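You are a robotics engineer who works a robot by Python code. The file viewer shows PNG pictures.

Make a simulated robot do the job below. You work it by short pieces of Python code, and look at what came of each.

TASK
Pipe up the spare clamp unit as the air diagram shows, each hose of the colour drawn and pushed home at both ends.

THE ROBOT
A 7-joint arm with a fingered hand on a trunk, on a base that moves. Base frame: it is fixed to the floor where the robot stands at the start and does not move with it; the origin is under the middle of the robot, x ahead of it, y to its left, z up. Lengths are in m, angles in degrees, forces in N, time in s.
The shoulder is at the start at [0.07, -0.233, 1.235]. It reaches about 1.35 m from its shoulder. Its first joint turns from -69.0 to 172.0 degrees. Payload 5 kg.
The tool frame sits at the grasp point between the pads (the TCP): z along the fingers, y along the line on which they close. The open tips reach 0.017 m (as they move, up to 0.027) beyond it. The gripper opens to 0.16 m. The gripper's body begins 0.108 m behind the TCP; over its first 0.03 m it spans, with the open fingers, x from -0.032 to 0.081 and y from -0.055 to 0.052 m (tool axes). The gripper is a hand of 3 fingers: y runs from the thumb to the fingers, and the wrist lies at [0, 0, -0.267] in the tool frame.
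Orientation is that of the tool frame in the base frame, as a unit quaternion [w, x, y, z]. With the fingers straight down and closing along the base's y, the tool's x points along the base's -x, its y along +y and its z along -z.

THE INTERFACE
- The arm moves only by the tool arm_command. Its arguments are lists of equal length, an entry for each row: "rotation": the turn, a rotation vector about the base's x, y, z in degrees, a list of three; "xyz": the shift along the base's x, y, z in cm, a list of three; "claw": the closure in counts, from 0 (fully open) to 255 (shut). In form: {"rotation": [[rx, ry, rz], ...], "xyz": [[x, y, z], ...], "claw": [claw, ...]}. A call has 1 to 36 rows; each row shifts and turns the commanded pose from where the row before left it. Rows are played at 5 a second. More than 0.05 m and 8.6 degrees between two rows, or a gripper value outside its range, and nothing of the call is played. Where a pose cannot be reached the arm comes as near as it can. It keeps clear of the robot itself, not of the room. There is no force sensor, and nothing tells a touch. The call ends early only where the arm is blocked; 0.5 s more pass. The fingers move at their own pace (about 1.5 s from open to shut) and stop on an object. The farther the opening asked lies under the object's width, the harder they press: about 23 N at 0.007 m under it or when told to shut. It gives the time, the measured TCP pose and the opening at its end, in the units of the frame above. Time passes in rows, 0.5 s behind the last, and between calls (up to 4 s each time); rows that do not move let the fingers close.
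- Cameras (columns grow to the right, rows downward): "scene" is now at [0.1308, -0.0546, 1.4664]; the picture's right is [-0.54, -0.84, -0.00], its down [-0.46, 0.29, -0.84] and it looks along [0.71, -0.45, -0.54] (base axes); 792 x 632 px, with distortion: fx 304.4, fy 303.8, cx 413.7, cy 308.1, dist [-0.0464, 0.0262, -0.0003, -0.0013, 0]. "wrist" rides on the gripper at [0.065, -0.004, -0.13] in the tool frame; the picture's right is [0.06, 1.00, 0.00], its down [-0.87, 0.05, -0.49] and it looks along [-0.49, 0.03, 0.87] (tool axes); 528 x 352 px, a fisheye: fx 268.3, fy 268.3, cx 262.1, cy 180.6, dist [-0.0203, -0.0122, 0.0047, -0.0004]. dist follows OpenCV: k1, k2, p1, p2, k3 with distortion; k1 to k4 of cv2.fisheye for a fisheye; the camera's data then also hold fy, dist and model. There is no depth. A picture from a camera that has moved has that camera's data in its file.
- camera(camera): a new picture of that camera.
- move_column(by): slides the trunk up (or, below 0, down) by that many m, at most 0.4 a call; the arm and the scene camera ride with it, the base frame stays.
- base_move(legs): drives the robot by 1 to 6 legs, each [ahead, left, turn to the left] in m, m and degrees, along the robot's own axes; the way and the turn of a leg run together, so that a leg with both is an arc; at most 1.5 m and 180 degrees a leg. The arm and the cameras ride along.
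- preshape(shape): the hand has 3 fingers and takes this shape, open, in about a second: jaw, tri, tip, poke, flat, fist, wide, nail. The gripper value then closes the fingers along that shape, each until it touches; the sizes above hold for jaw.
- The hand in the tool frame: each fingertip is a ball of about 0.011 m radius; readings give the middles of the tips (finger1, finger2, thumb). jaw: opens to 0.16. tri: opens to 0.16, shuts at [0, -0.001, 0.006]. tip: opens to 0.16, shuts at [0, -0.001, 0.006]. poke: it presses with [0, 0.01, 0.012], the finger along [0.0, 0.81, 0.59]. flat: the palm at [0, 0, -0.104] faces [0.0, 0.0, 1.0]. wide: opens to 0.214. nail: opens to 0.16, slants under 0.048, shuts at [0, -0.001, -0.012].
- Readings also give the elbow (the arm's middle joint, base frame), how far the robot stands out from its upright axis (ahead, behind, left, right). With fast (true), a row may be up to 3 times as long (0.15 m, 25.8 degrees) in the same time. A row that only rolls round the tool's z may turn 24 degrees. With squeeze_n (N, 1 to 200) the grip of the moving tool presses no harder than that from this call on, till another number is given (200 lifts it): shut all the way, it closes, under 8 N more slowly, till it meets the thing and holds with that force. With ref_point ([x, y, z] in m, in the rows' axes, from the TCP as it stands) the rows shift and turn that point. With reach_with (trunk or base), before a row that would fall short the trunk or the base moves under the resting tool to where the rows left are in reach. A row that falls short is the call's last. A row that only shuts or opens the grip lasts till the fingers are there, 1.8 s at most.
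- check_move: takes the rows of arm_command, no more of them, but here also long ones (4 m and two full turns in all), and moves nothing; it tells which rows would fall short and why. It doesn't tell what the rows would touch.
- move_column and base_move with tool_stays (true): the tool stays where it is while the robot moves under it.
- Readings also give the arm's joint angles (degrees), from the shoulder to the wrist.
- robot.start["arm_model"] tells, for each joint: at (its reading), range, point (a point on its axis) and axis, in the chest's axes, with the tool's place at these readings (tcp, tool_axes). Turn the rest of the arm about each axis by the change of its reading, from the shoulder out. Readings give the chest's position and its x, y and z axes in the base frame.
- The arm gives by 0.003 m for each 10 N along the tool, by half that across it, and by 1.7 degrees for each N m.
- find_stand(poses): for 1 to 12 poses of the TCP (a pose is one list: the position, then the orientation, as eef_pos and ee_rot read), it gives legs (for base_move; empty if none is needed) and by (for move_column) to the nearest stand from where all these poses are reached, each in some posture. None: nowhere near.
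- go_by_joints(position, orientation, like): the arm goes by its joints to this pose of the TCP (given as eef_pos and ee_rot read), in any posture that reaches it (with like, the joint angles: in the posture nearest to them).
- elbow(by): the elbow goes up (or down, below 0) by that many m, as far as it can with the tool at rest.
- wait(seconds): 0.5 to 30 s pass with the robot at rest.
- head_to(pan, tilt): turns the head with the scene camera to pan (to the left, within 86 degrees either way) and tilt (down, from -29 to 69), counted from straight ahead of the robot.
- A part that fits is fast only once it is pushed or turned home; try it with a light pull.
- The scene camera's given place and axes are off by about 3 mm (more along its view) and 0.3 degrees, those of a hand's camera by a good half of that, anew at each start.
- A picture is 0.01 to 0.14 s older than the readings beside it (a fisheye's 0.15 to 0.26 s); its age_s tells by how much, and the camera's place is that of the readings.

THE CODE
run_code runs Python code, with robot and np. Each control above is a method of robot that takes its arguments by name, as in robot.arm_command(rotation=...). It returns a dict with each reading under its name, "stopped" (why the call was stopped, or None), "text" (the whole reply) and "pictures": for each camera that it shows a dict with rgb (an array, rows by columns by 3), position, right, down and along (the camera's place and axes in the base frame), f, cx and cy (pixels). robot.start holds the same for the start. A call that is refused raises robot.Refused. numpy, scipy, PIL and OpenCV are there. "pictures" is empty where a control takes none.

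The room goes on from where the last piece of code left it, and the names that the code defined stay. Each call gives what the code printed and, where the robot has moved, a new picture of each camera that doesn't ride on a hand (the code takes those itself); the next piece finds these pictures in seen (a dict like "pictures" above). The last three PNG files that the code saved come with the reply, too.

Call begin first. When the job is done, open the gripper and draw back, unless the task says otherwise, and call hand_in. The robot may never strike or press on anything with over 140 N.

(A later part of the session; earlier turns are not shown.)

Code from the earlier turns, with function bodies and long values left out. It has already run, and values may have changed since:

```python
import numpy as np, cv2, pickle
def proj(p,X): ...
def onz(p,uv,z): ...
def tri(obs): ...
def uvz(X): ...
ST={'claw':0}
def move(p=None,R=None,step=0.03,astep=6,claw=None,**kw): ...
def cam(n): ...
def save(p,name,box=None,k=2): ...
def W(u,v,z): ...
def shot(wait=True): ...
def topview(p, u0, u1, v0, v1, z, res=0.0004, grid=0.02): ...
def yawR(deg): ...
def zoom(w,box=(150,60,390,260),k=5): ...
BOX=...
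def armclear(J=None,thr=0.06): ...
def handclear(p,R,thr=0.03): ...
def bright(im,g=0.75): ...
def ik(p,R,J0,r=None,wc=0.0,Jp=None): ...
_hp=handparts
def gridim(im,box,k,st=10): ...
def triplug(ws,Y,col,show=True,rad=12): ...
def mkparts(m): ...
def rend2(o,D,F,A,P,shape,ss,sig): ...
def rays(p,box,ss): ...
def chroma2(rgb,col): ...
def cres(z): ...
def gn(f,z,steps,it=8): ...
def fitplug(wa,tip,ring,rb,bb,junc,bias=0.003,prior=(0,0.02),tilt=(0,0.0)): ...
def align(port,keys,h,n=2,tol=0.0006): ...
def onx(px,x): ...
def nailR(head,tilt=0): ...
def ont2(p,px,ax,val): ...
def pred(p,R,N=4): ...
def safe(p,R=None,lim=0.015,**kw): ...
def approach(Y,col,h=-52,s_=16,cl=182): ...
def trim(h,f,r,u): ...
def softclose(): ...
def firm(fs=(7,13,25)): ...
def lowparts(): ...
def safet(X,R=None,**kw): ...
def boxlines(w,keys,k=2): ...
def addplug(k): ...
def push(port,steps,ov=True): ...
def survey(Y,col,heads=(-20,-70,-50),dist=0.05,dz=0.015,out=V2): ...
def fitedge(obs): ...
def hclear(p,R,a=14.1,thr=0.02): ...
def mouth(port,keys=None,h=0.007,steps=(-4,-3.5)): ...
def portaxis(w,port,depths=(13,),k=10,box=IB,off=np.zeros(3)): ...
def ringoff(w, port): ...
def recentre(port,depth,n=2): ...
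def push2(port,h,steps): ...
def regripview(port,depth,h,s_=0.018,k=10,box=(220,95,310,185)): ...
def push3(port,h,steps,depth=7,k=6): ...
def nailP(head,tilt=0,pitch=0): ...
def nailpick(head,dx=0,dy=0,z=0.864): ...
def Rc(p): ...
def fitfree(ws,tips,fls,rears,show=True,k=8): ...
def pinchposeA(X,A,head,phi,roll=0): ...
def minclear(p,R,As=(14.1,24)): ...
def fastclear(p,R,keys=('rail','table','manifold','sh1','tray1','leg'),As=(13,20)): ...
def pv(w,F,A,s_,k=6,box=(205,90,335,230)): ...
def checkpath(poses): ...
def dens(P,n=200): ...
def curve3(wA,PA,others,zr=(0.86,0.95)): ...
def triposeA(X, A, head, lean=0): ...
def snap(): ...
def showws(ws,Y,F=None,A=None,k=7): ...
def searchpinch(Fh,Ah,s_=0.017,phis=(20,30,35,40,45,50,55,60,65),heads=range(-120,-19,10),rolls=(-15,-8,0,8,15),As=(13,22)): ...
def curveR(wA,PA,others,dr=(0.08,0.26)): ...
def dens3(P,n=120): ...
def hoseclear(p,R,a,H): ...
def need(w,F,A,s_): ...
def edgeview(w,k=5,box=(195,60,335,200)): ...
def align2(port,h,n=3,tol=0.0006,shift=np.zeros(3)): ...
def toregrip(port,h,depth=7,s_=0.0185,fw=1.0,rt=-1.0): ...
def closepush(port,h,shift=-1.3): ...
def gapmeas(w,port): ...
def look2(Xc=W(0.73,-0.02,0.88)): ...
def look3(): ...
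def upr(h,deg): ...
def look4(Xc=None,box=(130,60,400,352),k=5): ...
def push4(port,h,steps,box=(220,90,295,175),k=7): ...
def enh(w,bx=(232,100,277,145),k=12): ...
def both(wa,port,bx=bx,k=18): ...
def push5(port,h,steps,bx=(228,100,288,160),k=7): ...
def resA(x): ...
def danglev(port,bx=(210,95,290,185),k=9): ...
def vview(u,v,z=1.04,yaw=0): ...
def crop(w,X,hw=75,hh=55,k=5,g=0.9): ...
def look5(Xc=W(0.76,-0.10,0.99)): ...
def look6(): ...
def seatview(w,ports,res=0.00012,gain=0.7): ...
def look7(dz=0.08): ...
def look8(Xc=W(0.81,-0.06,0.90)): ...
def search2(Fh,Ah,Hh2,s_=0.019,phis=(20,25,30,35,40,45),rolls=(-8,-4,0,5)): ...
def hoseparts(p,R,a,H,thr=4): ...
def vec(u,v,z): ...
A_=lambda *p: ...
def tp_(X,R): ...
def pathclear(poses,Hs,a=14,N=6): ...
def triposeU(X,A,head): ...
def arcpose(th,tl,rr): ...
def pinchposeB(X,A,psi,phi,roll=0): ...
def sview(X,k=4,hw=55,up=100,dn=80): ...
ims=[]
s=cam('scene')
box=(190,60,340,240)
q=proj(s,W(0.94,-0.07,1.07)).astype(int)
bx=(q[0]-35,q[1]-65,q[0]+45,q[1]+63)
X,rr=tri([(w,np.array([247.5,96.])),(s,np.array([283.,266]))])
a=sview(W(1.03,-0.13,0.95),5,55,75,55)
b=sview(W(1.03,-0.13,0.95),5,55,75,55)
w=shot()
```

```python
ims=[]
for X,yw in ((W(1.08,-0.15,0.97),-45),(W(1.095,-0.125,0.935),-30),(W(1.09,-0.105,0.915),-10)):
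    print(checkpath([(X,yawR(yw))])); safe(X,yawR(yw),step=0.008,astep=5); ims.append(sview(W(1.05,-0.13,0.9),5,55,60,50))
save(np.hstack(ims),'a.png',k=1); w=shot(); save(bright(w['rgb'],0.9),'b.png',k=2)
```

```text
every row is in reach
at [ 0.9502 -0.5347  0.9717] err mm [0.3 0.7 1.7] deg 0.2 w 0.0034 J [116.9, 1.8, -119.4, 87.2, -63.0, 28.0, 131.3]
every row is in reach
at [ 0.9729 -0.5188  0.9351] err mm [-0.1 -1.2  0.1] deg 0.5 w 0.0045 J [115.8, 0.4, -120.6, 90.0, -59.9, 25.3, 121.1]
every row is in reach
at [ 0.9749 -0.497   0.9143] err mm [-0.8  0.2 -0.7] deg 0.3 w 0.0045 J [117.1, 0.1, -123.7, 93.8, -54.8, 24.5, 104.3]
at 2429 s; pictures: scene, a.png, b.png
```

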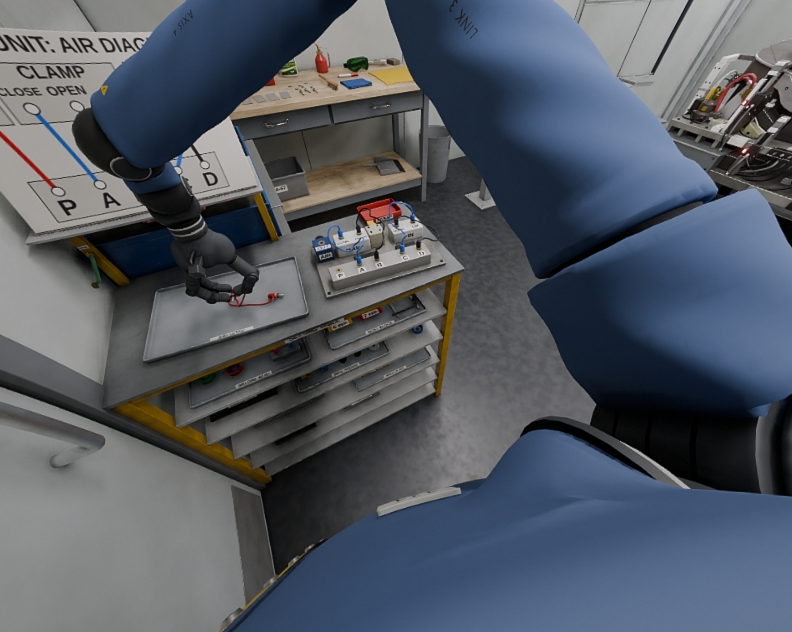

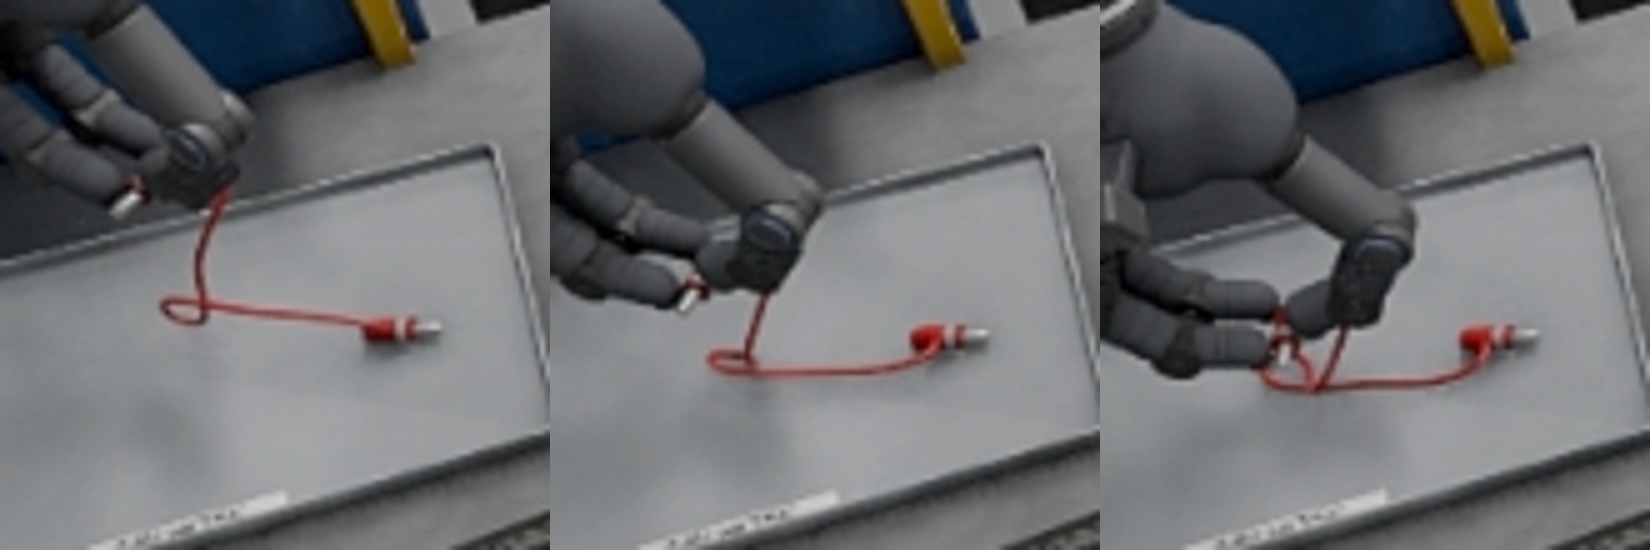

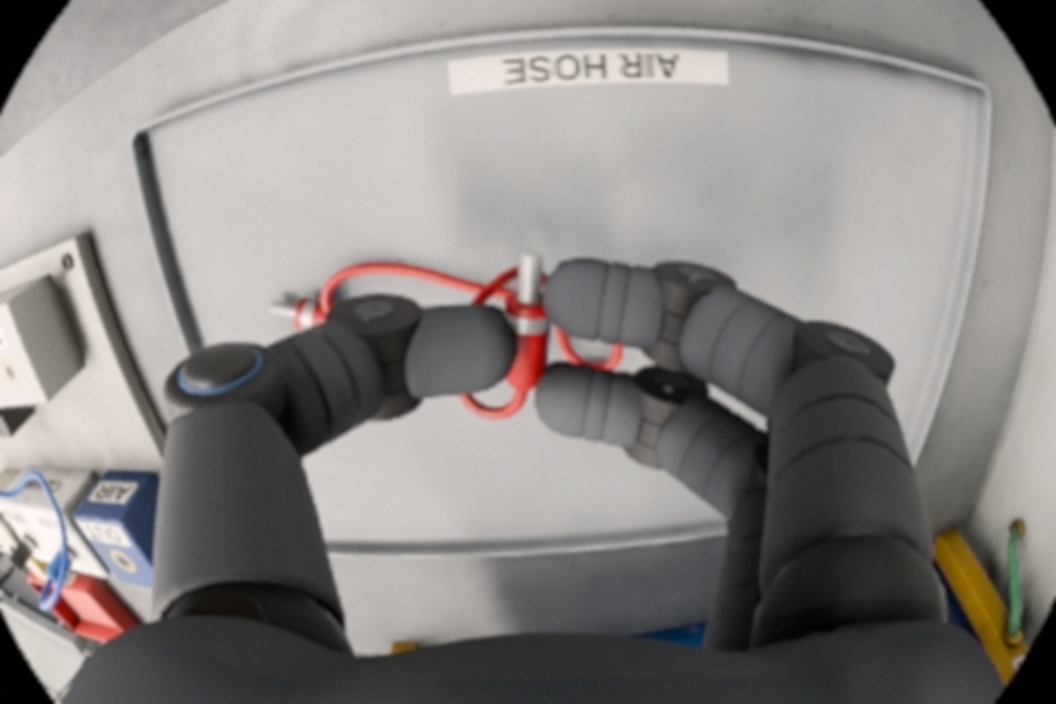

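```python
ims=[];ims2=[]
for X,yw in ((W(1.06,-0.115,0.915),40),(W(1.045,-0.15,0.915),95),(W(1.06,-0.19,0.915),150)):
    print(checkpath([(X,yawR(yw))])); safe(X,yawR(yw),step=0.006,astep=5); ims.append(sview(W(1.05,-0.13,0.9),5,55,60,50)); w=shot(); ims2.append(bright(topview(w,0.96,1.18,-0.25,-0.05,0.868,res=0.0004,grid=0.02),0.9)[:,:550])
save(np.vstack([np.hstack(ims),np.hstack(ims2)]),'a.png',k=1)
```

```text
every row is in reach
at [ 0.9432 -0.495   0.9143] err mm [-0.9  0.5 -0.7] deg 0.3 w 0.0045 J [119.8, 0.7, -128.6, 95.2, -49.9, 26.3, 55.1]
every row is in reach
at [ 0.9175 -0.5231  0.9147] err mm [ 0.2 -0.5 -0.3] deg 0.5 w 0.0045 J [118.4, 1.8, -128.8, 91.2, -51.4, 27.5, -4.9]
every row is in reach
pred {'h_shelf': 0.008, 'h_card': 0.018} [ 122.   -5. -140.   85.  -38.   36.  -56.]
at [ 0.917  -0.5626  0.9148] err mm [ 0.4  2.7 -0.2] deg 1.8 w 0.0045 J [116.5, 0.1, -128.6, 85.3, -52.7, 27.5, -62.1]
at 2439 s; pictures: scene, a.png
```

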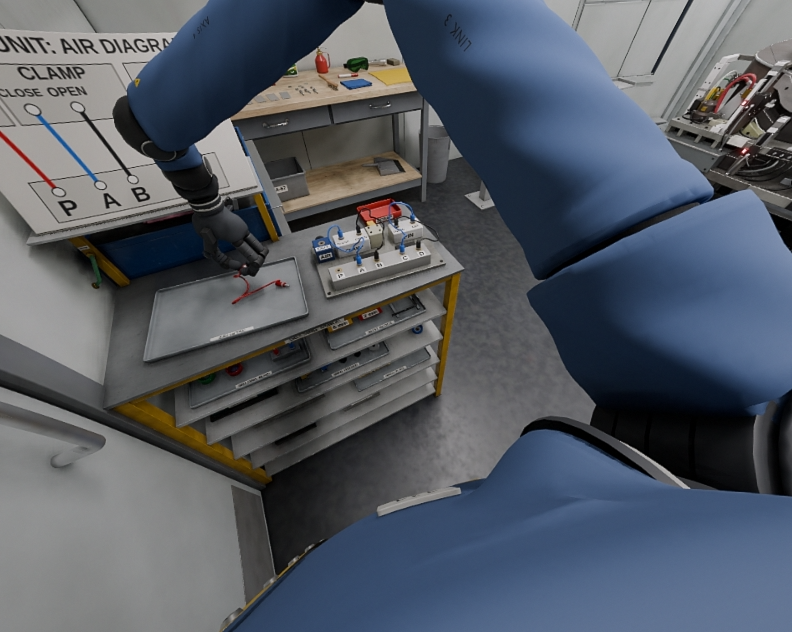

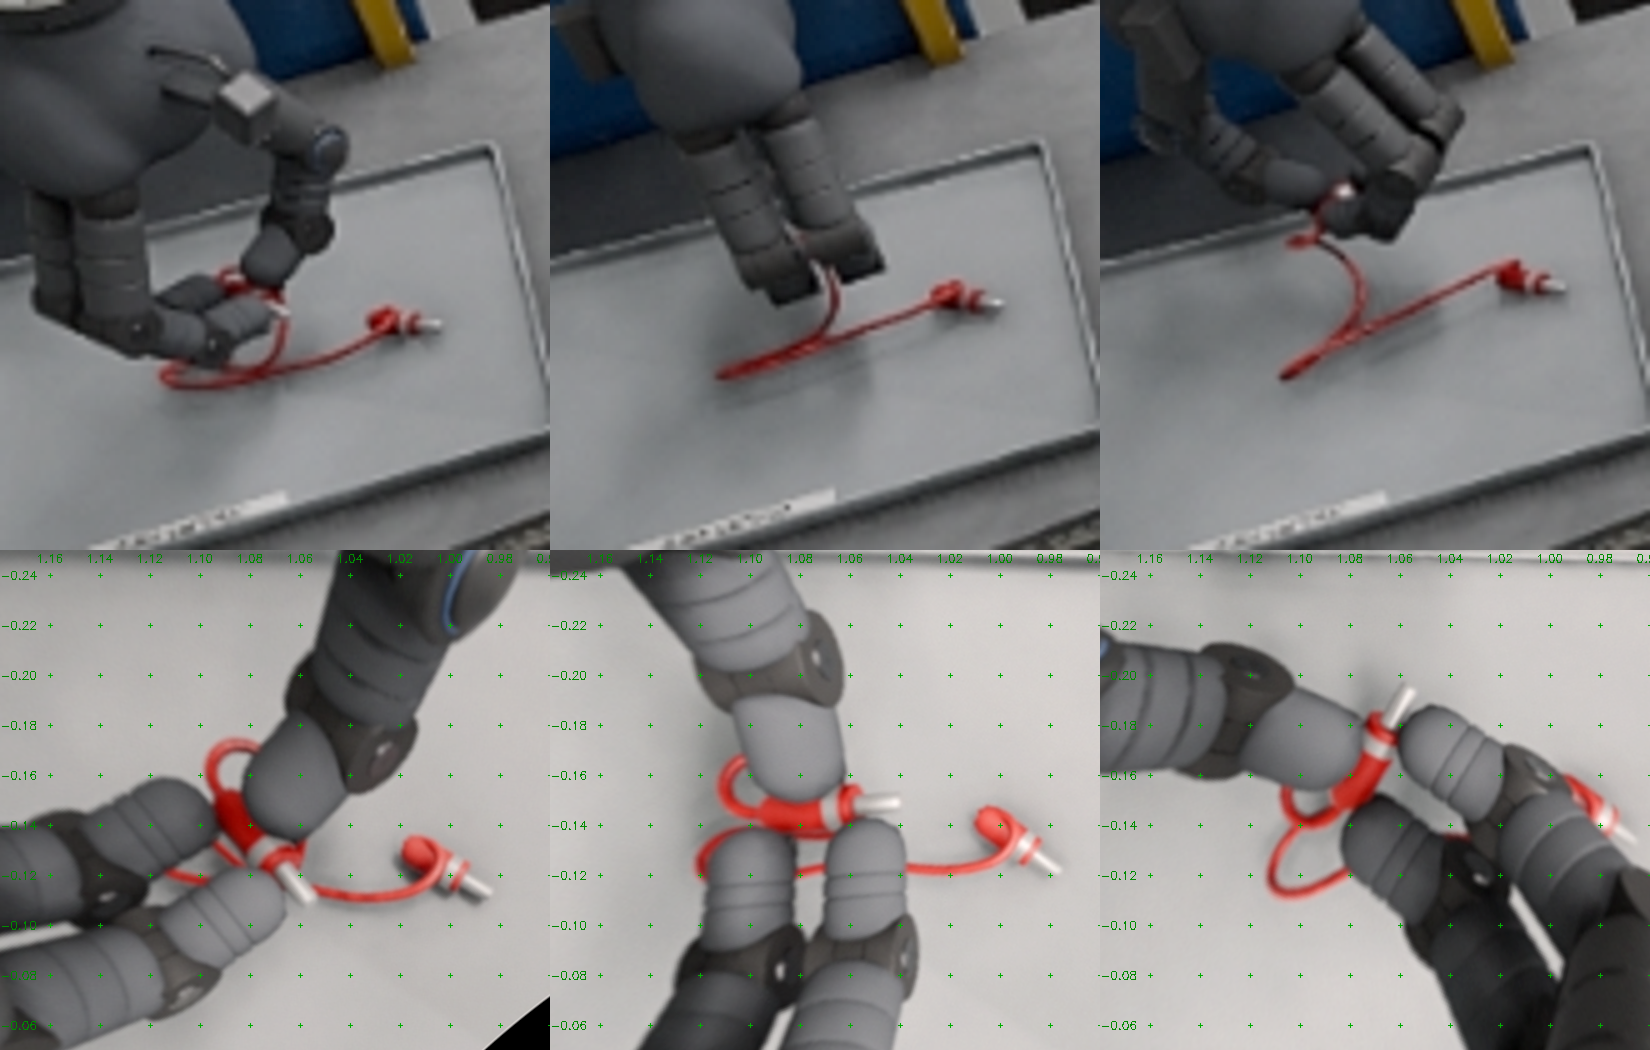

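```python
r=move(W(1.07,-0.16,0.915),yawR(150),step=0.006); print(handclear(ST['p'],ST['R'],0.06))
poses=[(W(1.10,-0.15,0.915),yawR(180)),(W(1.14,-0.155,0.915),yawR(215)),(W(1.19,-0.15,0.92),yawR(235))]
print(checkpath(poses)); J=np.array(ST['r']['joint angles'])
for p_,R_ in poses: J,er=ik(p_,R_,J); print(J.round(0),armclear(J,0.08),handclear(p_,R_,0.04))
save(sview(W(1.05,-0.13,0.9),7,55,60,50),'a.png',k=1)
```

```text
at [ 0.9367 -0.5429  0.9161] err mm [-0.2 -1.9  1.1] deg 1.7 w 0.0045 J [116.7, -1.1, -127.9, 85.9, -54.1, 30.2, -62.4]
{'table': (0.035, 'tnail'), 'shelf': (0.014, 'cam'), 'card': (0.04, 'cam')}
every row is in reach
[ 119.   -4. -132.   87.  -47.   31.  -86.] {} {'table': (0.035, 'tnail'), 'shelf': (0.019, 'cam')}
[ 122.  -11. -138.   84.  -38.   36. -115.] {'card': 0.08} {'table': (0.035, 'tnail'), 'shelf': (0.02, 'cam')}
[ 123.  -17. -140.   80.  -33.   40. -130.] {} {'table': (0.04, 'tnail'), 'shelf': (0.038, 'cam')}
at 2441 s; pictures: scene, a.png
```

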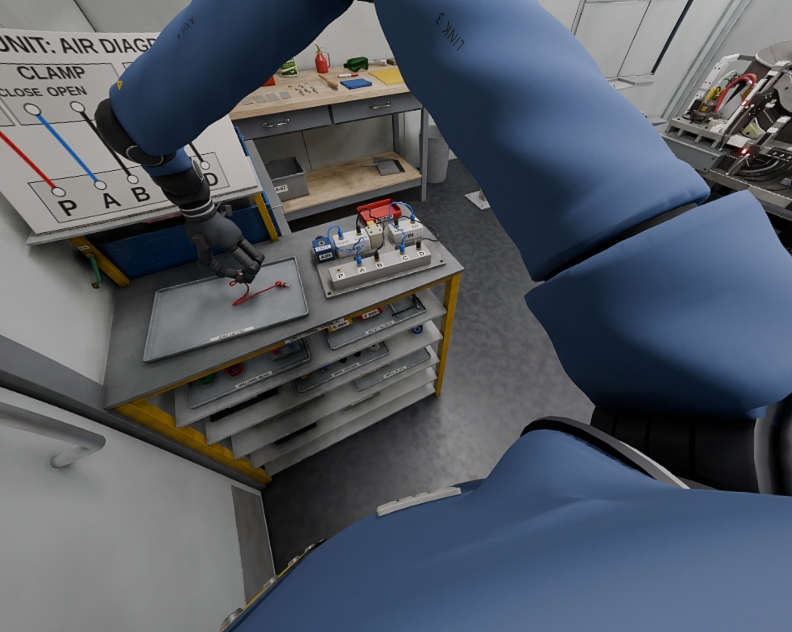

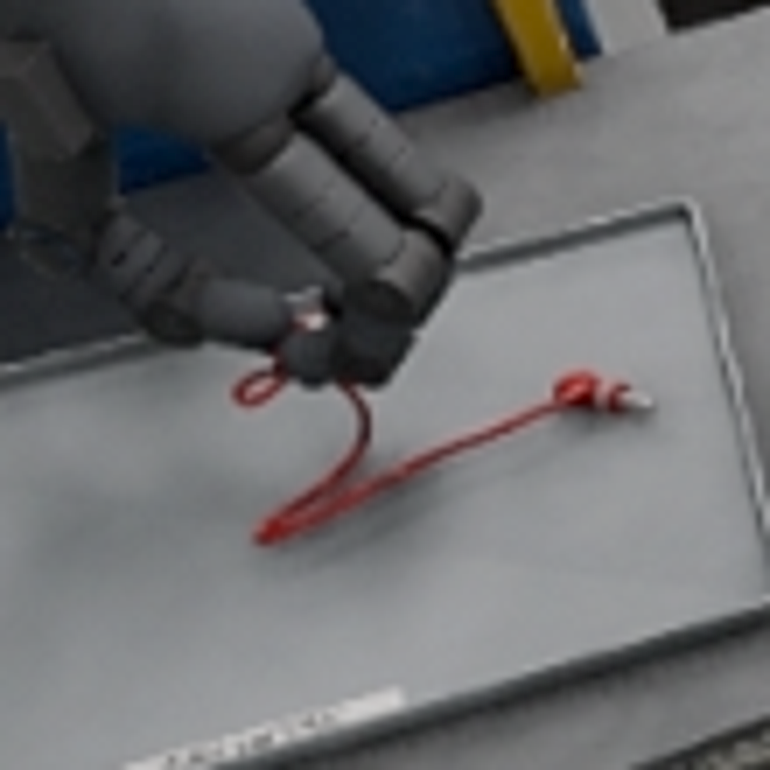

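```python
_hp_old=globals().get('_hp_old',_hp)
def _hp(a=15.3):
    P=_hp_old(a); P['cam']=np.array([[x,y,z] for x in (55,75,95) for y in (-18,-4,10) for z in (-122,-134,-146,-158,-170)])/1000; return P
print(handclear(W(1.06,-0.19,0.915),yawR(150),0.03))
poses=[(W(1.07,-0.135,0.912),yawR(170)),(W(1.07,-0.135,0.912),yawR(215)),(W(1.08,-0.165,0.91),yawR(250)),(W(1.12,-0.18,0.905),yawR(255)),(W(1.16,-0.18,0.905),yawR(258))]
print(checkpath(poses)); J=np.array(ST['r']['joint angles'])
for p_,R_ in poses: J,er=ik(p_,R_,J); print(J.round(0),armclear(J,0.08),handclear(p_,R_,0.05))
```

```text
{'shelf': (0.0, 'cam'), 'card': (0.018, 'cam')}
every row is in reach
[ 119.   -1. -130.   91.  -49.   28.  -77.] {} {'table': (0.032, 'tnail'), 'shelf': (0.034, 'cam')}
[ 123.   -4. -137.   92.  -39.   31. -117.] {} {'table': (0.032, 'tnail'), 'shelf': (0.043, 'cam')}
[ 125.  -10. -145.   88.  -29.   36. -148.] {'card': 0.075} {'table': (0.03, 'tnail'), 'shelf': (0.048, 'palm')}
[ 124.  -13. -146.   83.  -28.   39. -152.] {'shelf': 0.072, 'card': 0.057} {'table': (0.025, 'tnail'), 'shelf': (0.031, 'palm')}
[ 123.  -17. -145.   79.  -28.   41. -153.] {'shelf': 0.07, 'card': 0.053} {'table': (0.025, 'tnail'), 'shelf': (0.029, 'palm')}
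at 2441 s; pictures: scene
```

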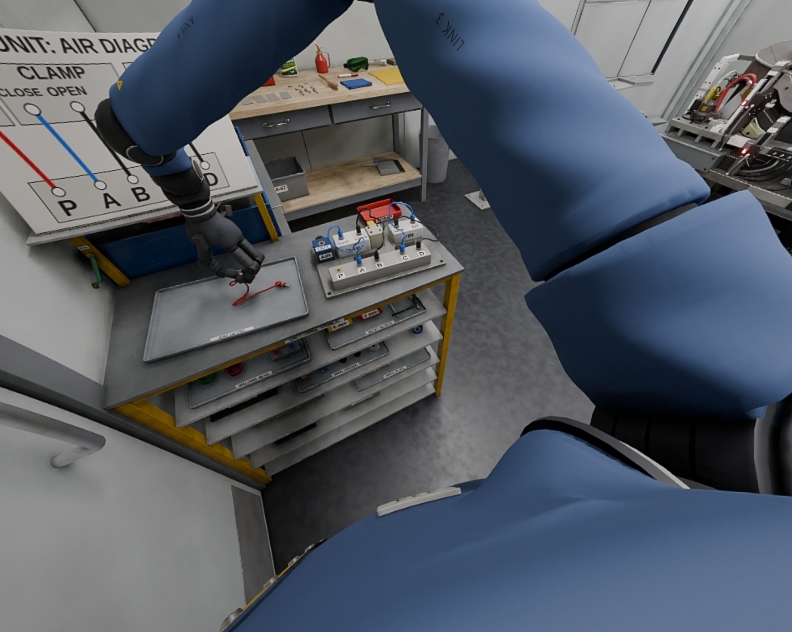

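```python
ims=[]
for i,(p_,R_) in enumerate(poses):
    safe(p_,R_,step=0.006,astep=5)
    if i>=1: ims.append(sview(W(1.09,-0.13,0.89),5,55,45,40))
save(np.vstack([np.hstack(ims[:2]),np.hstack(ims[2:])]),'a.png',k=1); w=shot(); save(bright(w['rgb'],0.9),'b.png',k=2)
```

```text
pred {'h_shelf': 0.015} [ 119.   -1. -130.   91.  -49.   28.  -77.]
at [ 0.9452 -0.5183  0.9115] err mm [-0.9 -0.5 -0.5] deg 0.1 w 0.0046 J [119.0, -0.7, -129.4, 91.5, -49.7, 27.7, -76.6]
at [ 0.9449 -0.5175  0.9135] err mm [-1.2  0.3  1.5] deg 0.5 w 0.0046 J [118.3, -0.1, -128.0, 91.5, -51.3, 27.3, -122.7]
at [ 0.9469 -0.5488  0.9075] err mm [ 2.5  0.5 -2.5] deg 0.5 w 0.0046 J [120.4, -4.7, -134.7, 87.3, -43.7, 31.6, -155.3]
at [ 0.975  -0.5784  0.906 ] err mm [-1.1 -0.4  1. ] deg 0.5 w 0.0046 J [119.2, -8.8, -135.9, 81.2, -42.9, 35.6, -160.6]
at [ 1.0144 -0.5918  0.9062] err mm [1.1 0.8 1.2] deg 0.3 w 0.0046 J [118.7, -12.4, -135.6, 77.7, -42.7, 36.9, -161.9]
at 2451 s; pictures: scene, a.png, b.png
```

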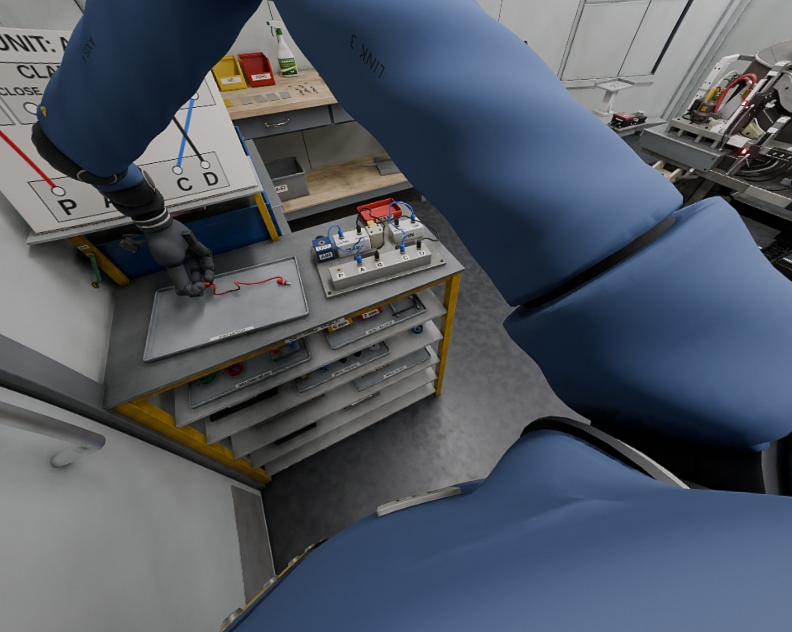

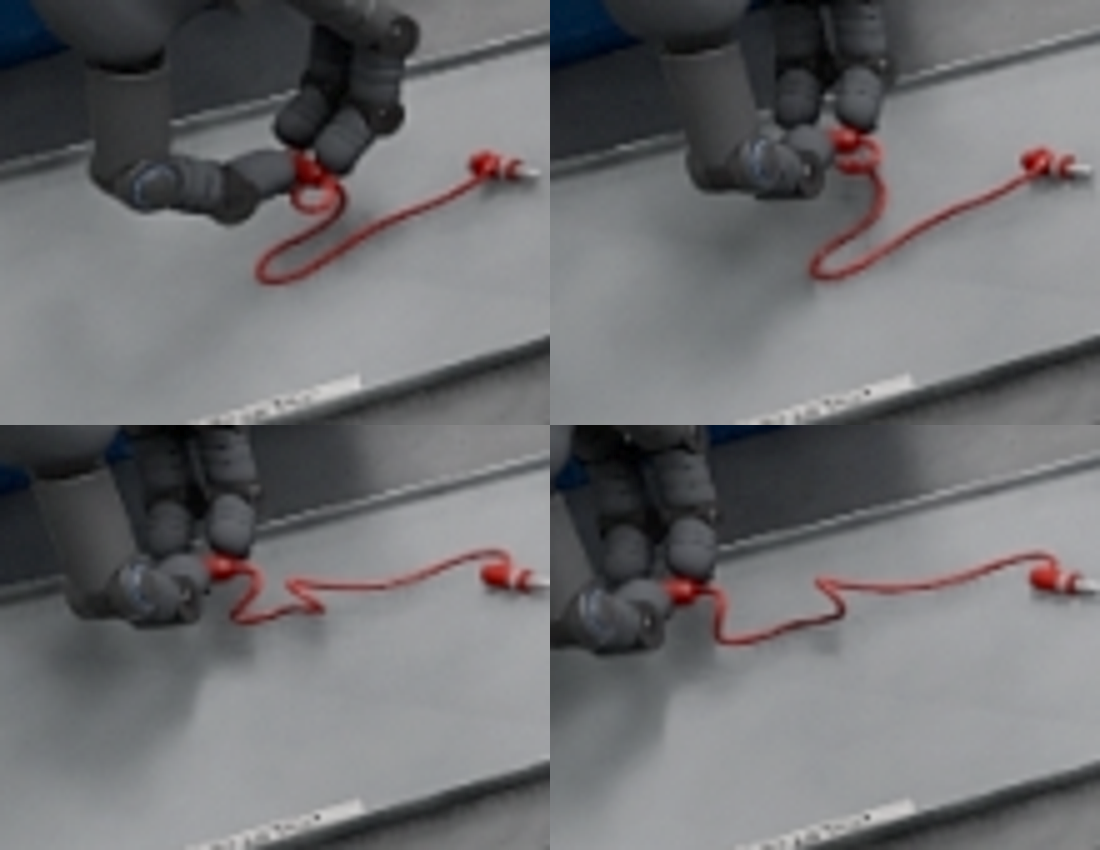

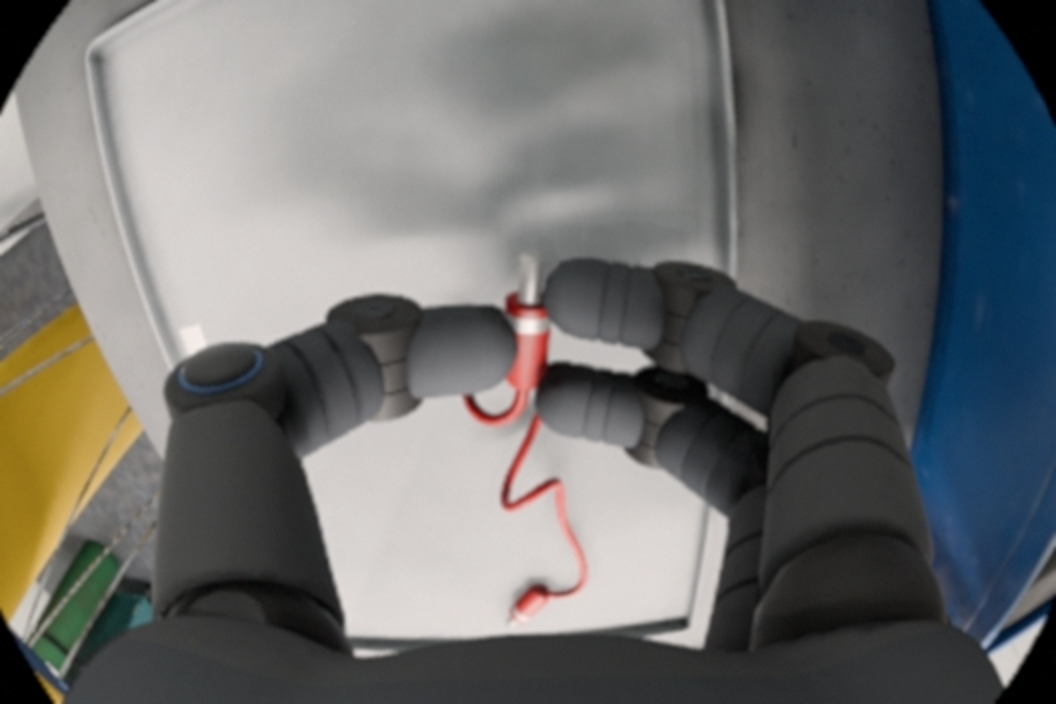

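```python
poses=[(W(1.20,-0.165,0.905),yawR(258)),(W(1.225,-0.15,0.91),yawR(258))]
print(checkpath(poses)); J=np.array(ST['r']['joint angles'])
for p_,R_ in poses: J,er=ik(p_,R_,J); print(J.round(0),armclear(J,0.08),handclear(p_,R_,0.04))
ims=[]
for p_,R_ in poses: safe(p_,R_,step=0.006); ims.append(sview(W(1.11,-0.14,0.89),5,75,45,40))
save(np.hstack(ims),'a.png',k=1); w=shot(); save(bright(w['rgb'],0.9),'b.png',k=2)
```

```text
every row is in reach
[ 117.  -14. -133.   75.  -46.   37. -163.] {'shelf': 0.077, 'card': 0.065} {'table': (0.025, 'tnail')}
[ 117.  -16. -131.   74.  -47.   37. -162.] {'card': 0.078} {'table': (0.03, 'tnail')}
at [ 1.0558 -0.5927  0.906 ] err mm [-0.2  0.6  1. ] deg 0.4 w 0.0046 J [118.3, -15.7, -134.8, 75.3, -43.6, 38.4, -160.5]
at [ 1.085  -0.5909  0.9068] err mm [ 0.2 -2.4 -3.2] deg 0.4 w 0.0046 J [118.5, -17.3, -133.6, 74.6, -43.7, 38.5, -159.5]
at 2455 s; pictures: scene, a.png, b.png
```

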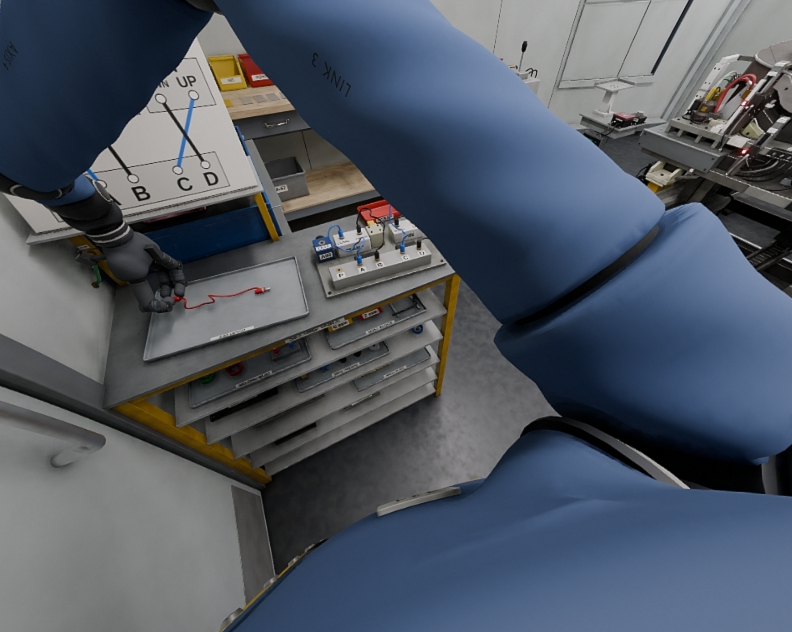

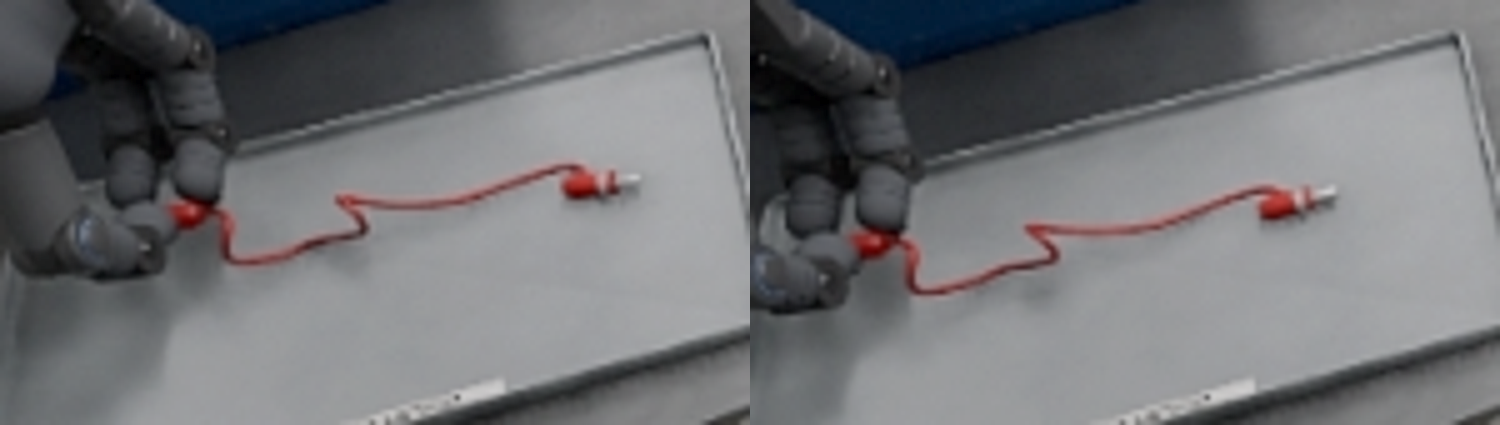

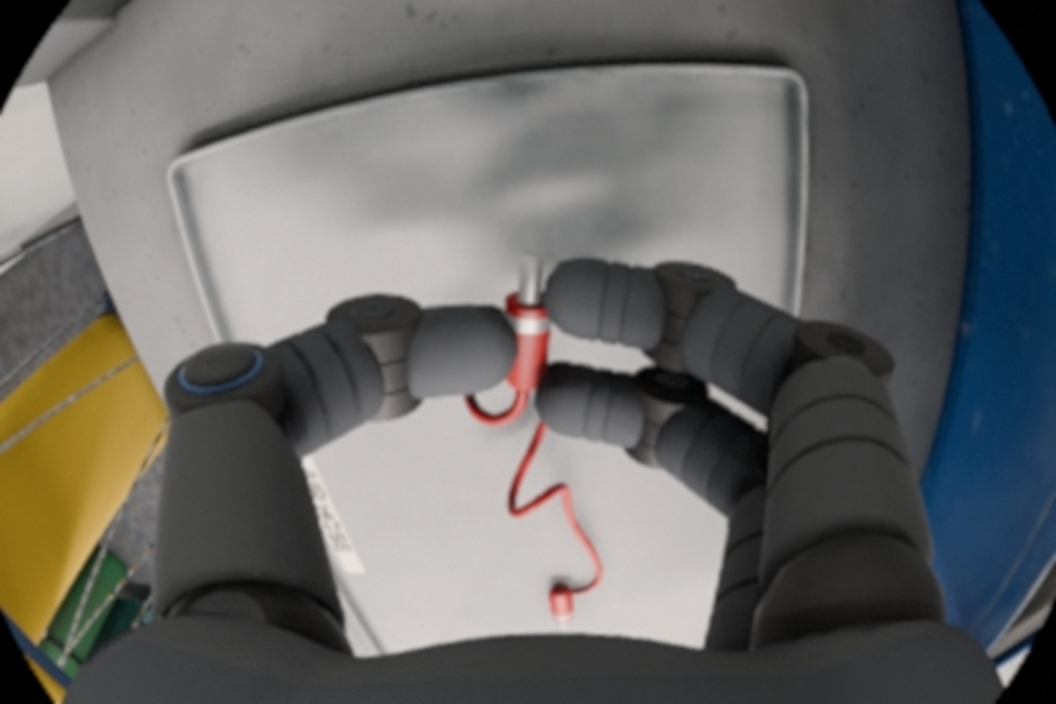

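```python
BOX['tray1']=(BOX['tray1'][0],[0.565,-0.35,0.68],[1.3,-0.1,0.7])
poses=[(W(1.19,-0.135,0.965),yawR(255)),(W(1.135,-0.115,1.03),yawR(255)),(W(1.07,-0.095,1.08),yawR(255)),(W(1.01,-0.08,1.125),yawR(255))]
print(checkpath(poses)); J=np.array(ST['r']['joint angles'])
for p_,R_ in poses: J,er=ik(p_,R_,J); print(J.round(0),armclear(J,0.09),handclear(p_,R_,0.04))
```

```text
every row is in reach
[ 123.  -12. -131.   81.  -45.   39. -157.] {'wshelf': 0.079, 'bracket': 0.08} {}
[ 129.   -6. -129.   89.  -46.   39. -157.] {'wshelf': 0.058, 'bracket': 0.055} {}
[ 135.    1. -129.   97.  -47.   40. -158.] {'wshelf': 0.052, 'bracket': 0.069} {}
[ 139.    6. -130.  102.  -48.   42. -160.] {'wshelf': 0.065} {}
at 2455 s; pictures: scene
```

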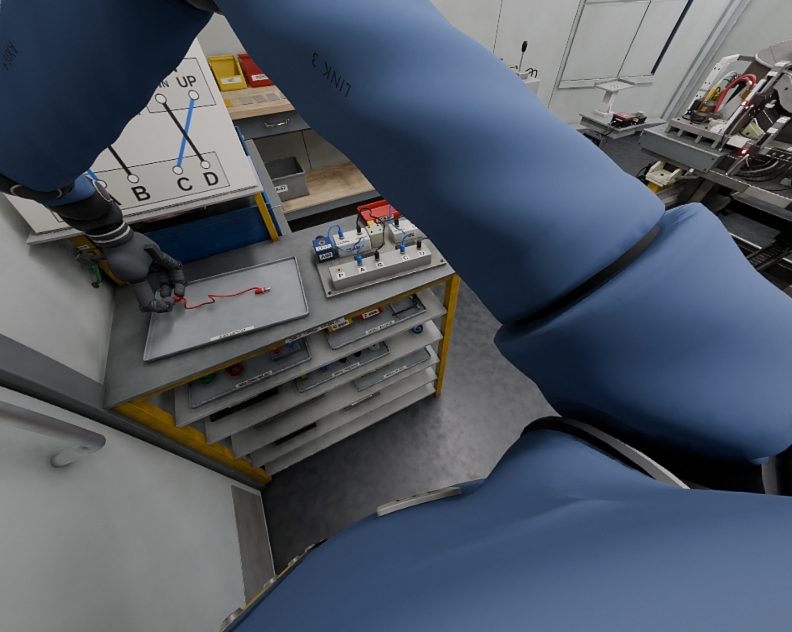

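```python
poses=[(W(1.185,-0.125,0.96),yawR(255)),(W(1.12,-0.10,1.025),yawR(255)),(W(1.045,-0.08,1.075),yawR(255)),(W(0.985,-0.075,1.13),yawR(255))]
ims=[]
for p_,R_ in poses: safe(p_,R_,step=0.008); ims.append(sview(W(1.04,-0.12,0.97),3,75,100,70))
save(np.hstack(ims),'a.png',k=1); robot.wait(seconds=2)
w=shot(); s=cam('scene')
box=(190,60,340,240); a=gridim(bright(zoom(w,box,5),0.9),box,5)
q=proj(s,W(0.975,-0.075,1.01)).astype(int); bx=(q[0]-40,q[1]-65,q[0]+45,q[1]+63); b=gridim(bright(zoom(s,bx,7),0.8),bx,7)
save(np.hstack([a[:896],b]),'b.png',k=1)
```

```text
at [ 1.0554 -0.5493  0.9628] err mm [-1.3  1.3  2.8] deg 0.4 w 0.0046 J [123.7, -12.0, -130.3, 83.4, -45.5, 37.5, -155.1]
at [ 1.0056 -0.5044  1.0244] err mm [ 0.2 -0.9 -0.6] deg 0.3 w 0.0046 J [129.9, -4.6, -128.4, 92.8, -46.0, 37.3, -154.9]
at [ 0.9427 -0.4578  1.0739] err mm [-0.3 -0.4 -1.1] deg 0.1 w 0.0046 J [135.3, 2.7, -128.6, 100.6, -47.0, 38.1, -156.5]
at [ 0.8895 -0.4298  1.1311] err mm [0.5 1.  1.1] deg 0.1 w 0.0046 J [140.5, 7.9, -129.7, 103.6, -48.6, 41.5, -160.2]
at 2473 s; pictures: scene, a.png, b.png
```

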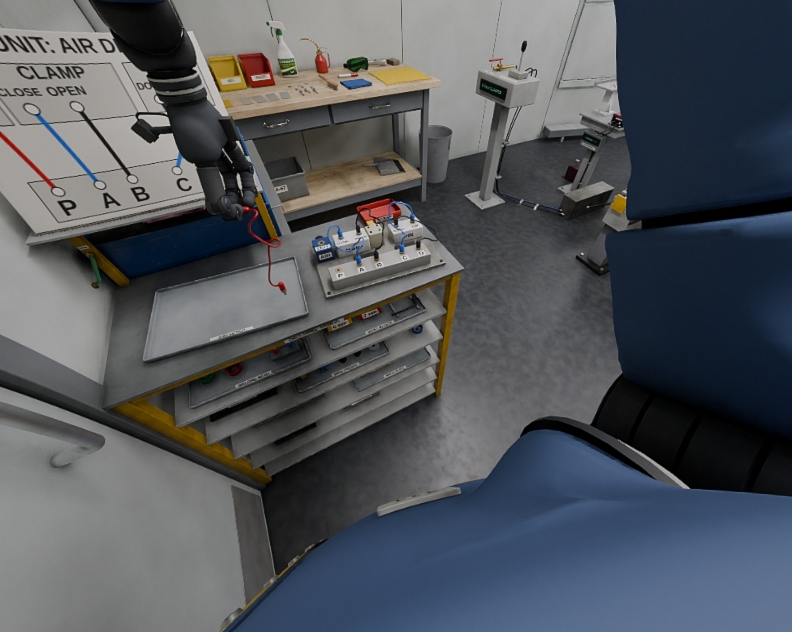

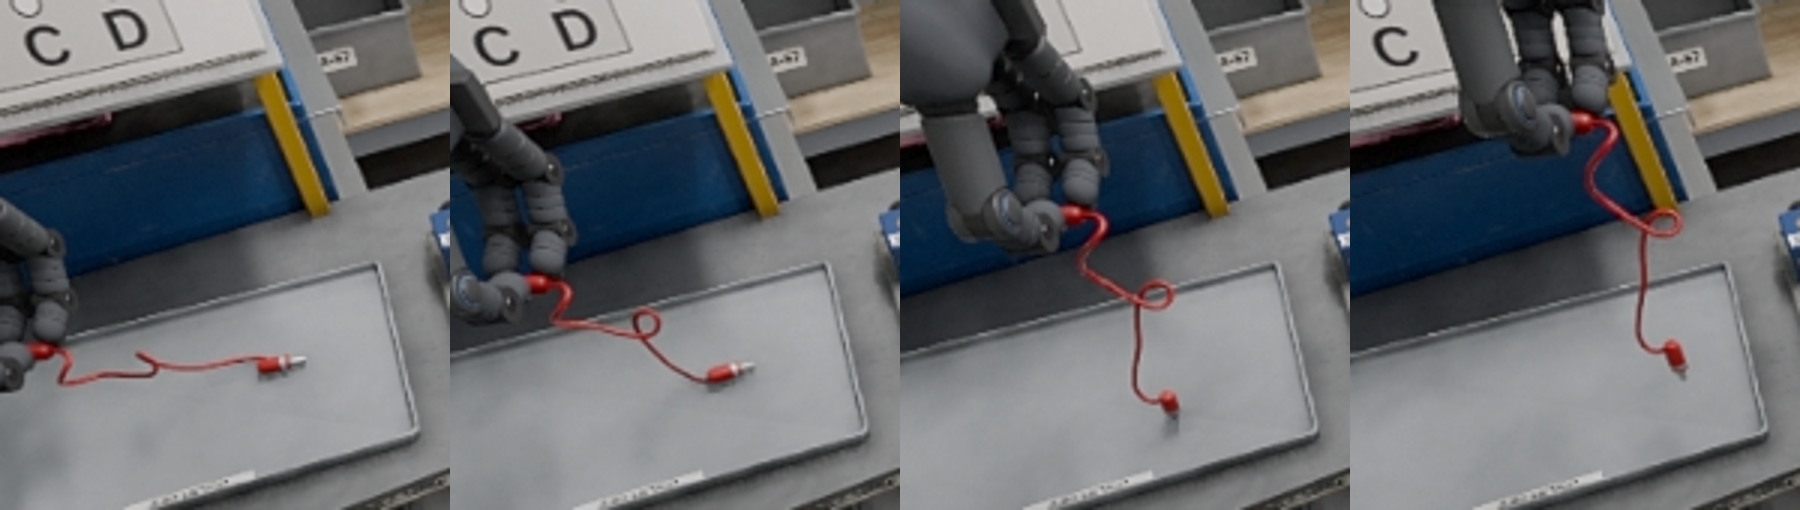

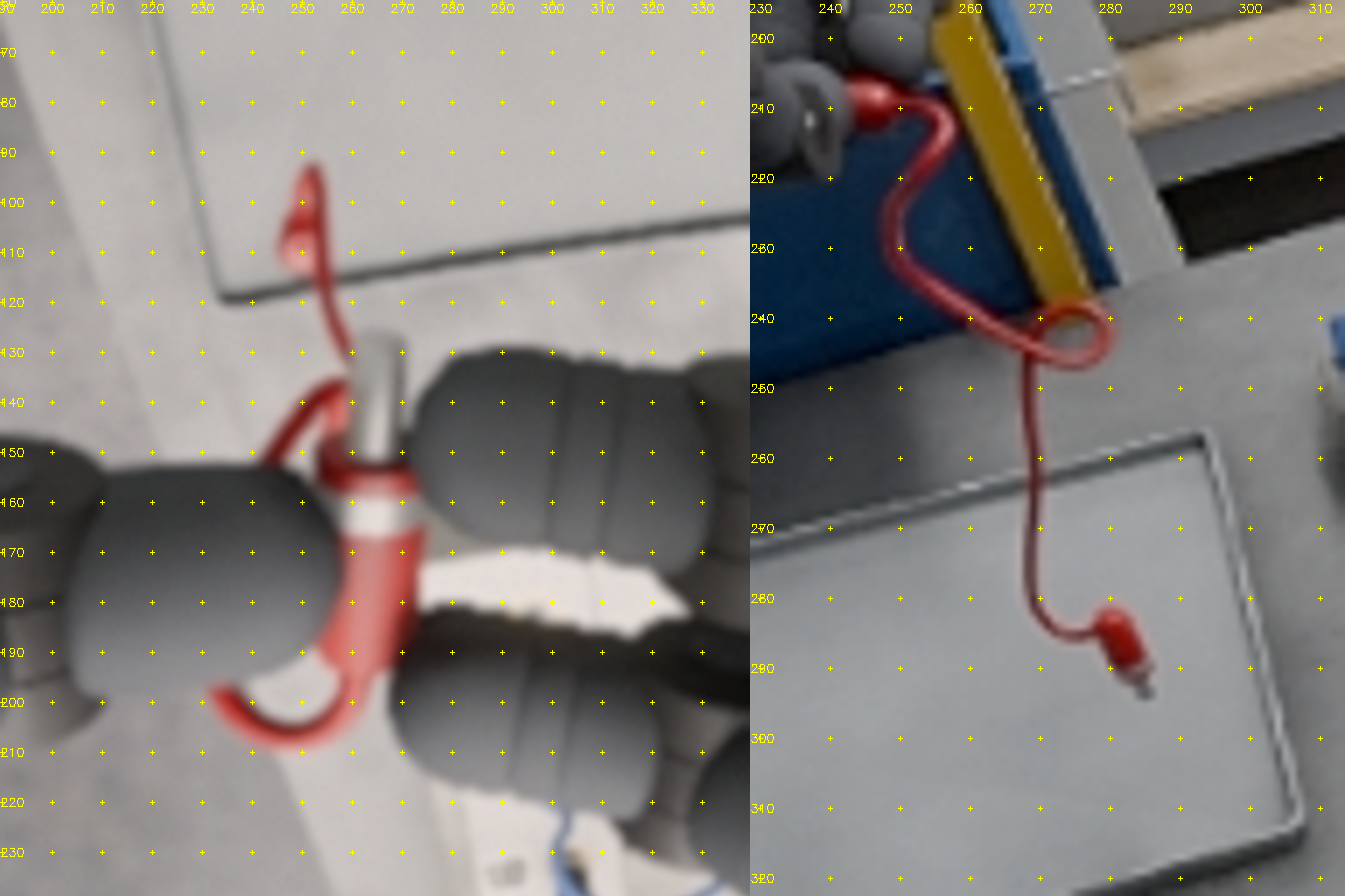

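```python
print('rim front',[uvz(onz(w,np.array(q_,float),0.872)).round(4) for q_ in ((234,118),(228,90),(222,62))])
X,rr=tri([(w,np.array([234.,119])),(s,np.array([307.,312.5]))]); print('corner',uvz(X),rr)
X,rr=tri([(w,np.array([249.,108])),(s,np.array([281.,284.5]))]); print('plug2',uvz(X),rr,uvz(ST['p']))
poses=[(W(0.98,-0.03,1.125),yawR(215)),(W(0.975,0.055,1.11),yawR(195)),(W(0.975,0.055,0.99),yawR(195)),(W(0.975,0.02,0.93),yawR(195)),(W(0.975,-0.03,0.90),yawR(195))]
print(checkpath(poses)); J=np.array(ST['r']['joint angles'])
for p_,R_ in poses: J,er=ik(p_,R_,J); print(J.round(0),armclear(J,0.09),handclear(p_,R_,0.03))
```

```text
rim front [array([ 0.9474, -0.0226,  0.872 ]), array([ 0.9922, -0.0241,  0.872 ]), array([ 1.0358, -0.0254,  0.872 ])]
corner [ 0.9425 -0.0229  0.8706] [array([1. , 1.7]), array([-1. ,  0.8])]
plug2 [ 0.9737 -0.0568  0.9499] [array([1. , 1.8]), array([-1. ,  0.7])] [ 0.9851 -0.0739  1.1309]
every row is in reach
[ 138.   12. -124.  109.  -54.   38. -119.] {} {}
[ 138.   15. -118.  120.  -55.   33.  -90.] {} {}
[ 129.   13. -122.  123.  -52.   21.  -88.] {} {}
[ 124.   11. -126.  118.  -50.   17.  -91.] {} {}
[ 121.   10. -129.  112.  -49.   17.  -96.] {} {'table': (0.02, 'tnail')}
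at 2473 s; pictures: scene
```

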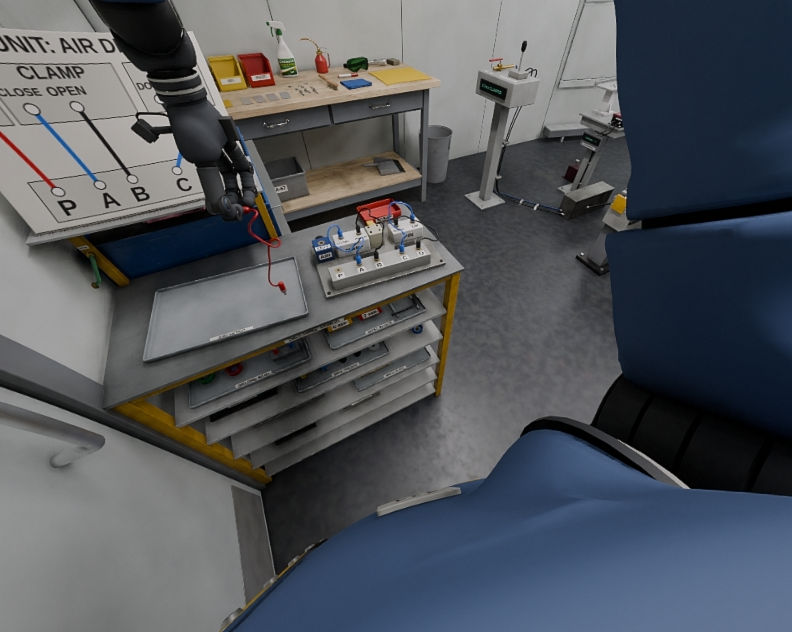

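```python
ims=[]
for i,(p_,R_) in enumerate(poses):
    safe(p_,R_,step=0.008,astep=4)
    if i>=2: ims.append(sview(W(0.97,0.01,0.86),5,55,65,55))
save(np.hstack(ims),'a.png',k=1); w=shot(); save(bright(w['rgb'],0.9),'b.png',k=2)
```

```text
at [ 0.8994 -0.3871  1.1247] err mm [-1.4 -0.  -0.3] deg 0.5 w 0.0046 J [137.7, 12.6, -122.1, 109.4, -55.5, 37.2, -119.0]
at [ 0.927  -0.3054  1.109 ] err mm [-0.3  0.8 -1. ] deg 0.4 w 0.0046 J [137.1, 15.3, -115.8, 120.0, -57.1, 33.6, -89.6]
at [ 0.9269 -0.3071  0.9914] err mm [-0.4 -0.9  1.4] deg 0.2 w 0.0037 J [128.5, 12.9, -120.1, 122.6, -53.6, 21.1, -87.1]
at [ 0.9159 -0.3377  0.931 ] err mm [1.4 1.  1. ] deg 0.2 w 0.0037 J [123.7, 11.3, -124.1, 118.6, -51.9, 17.1, -90.5]
pred {'h_table': 0.02} [ 120.   11. -127.  112.  -51.   17.  -97.]
at [ 0.8945 -0.3847  0.8985] err mm [-1.7  0.6 -1.5] deg 0.5 w 0.003 J [120.6, 10.3, -127.2, 111.9, -51.0, 17.3, -96.6]
at 2490 s; pictures: scene, a.png, b.png
```

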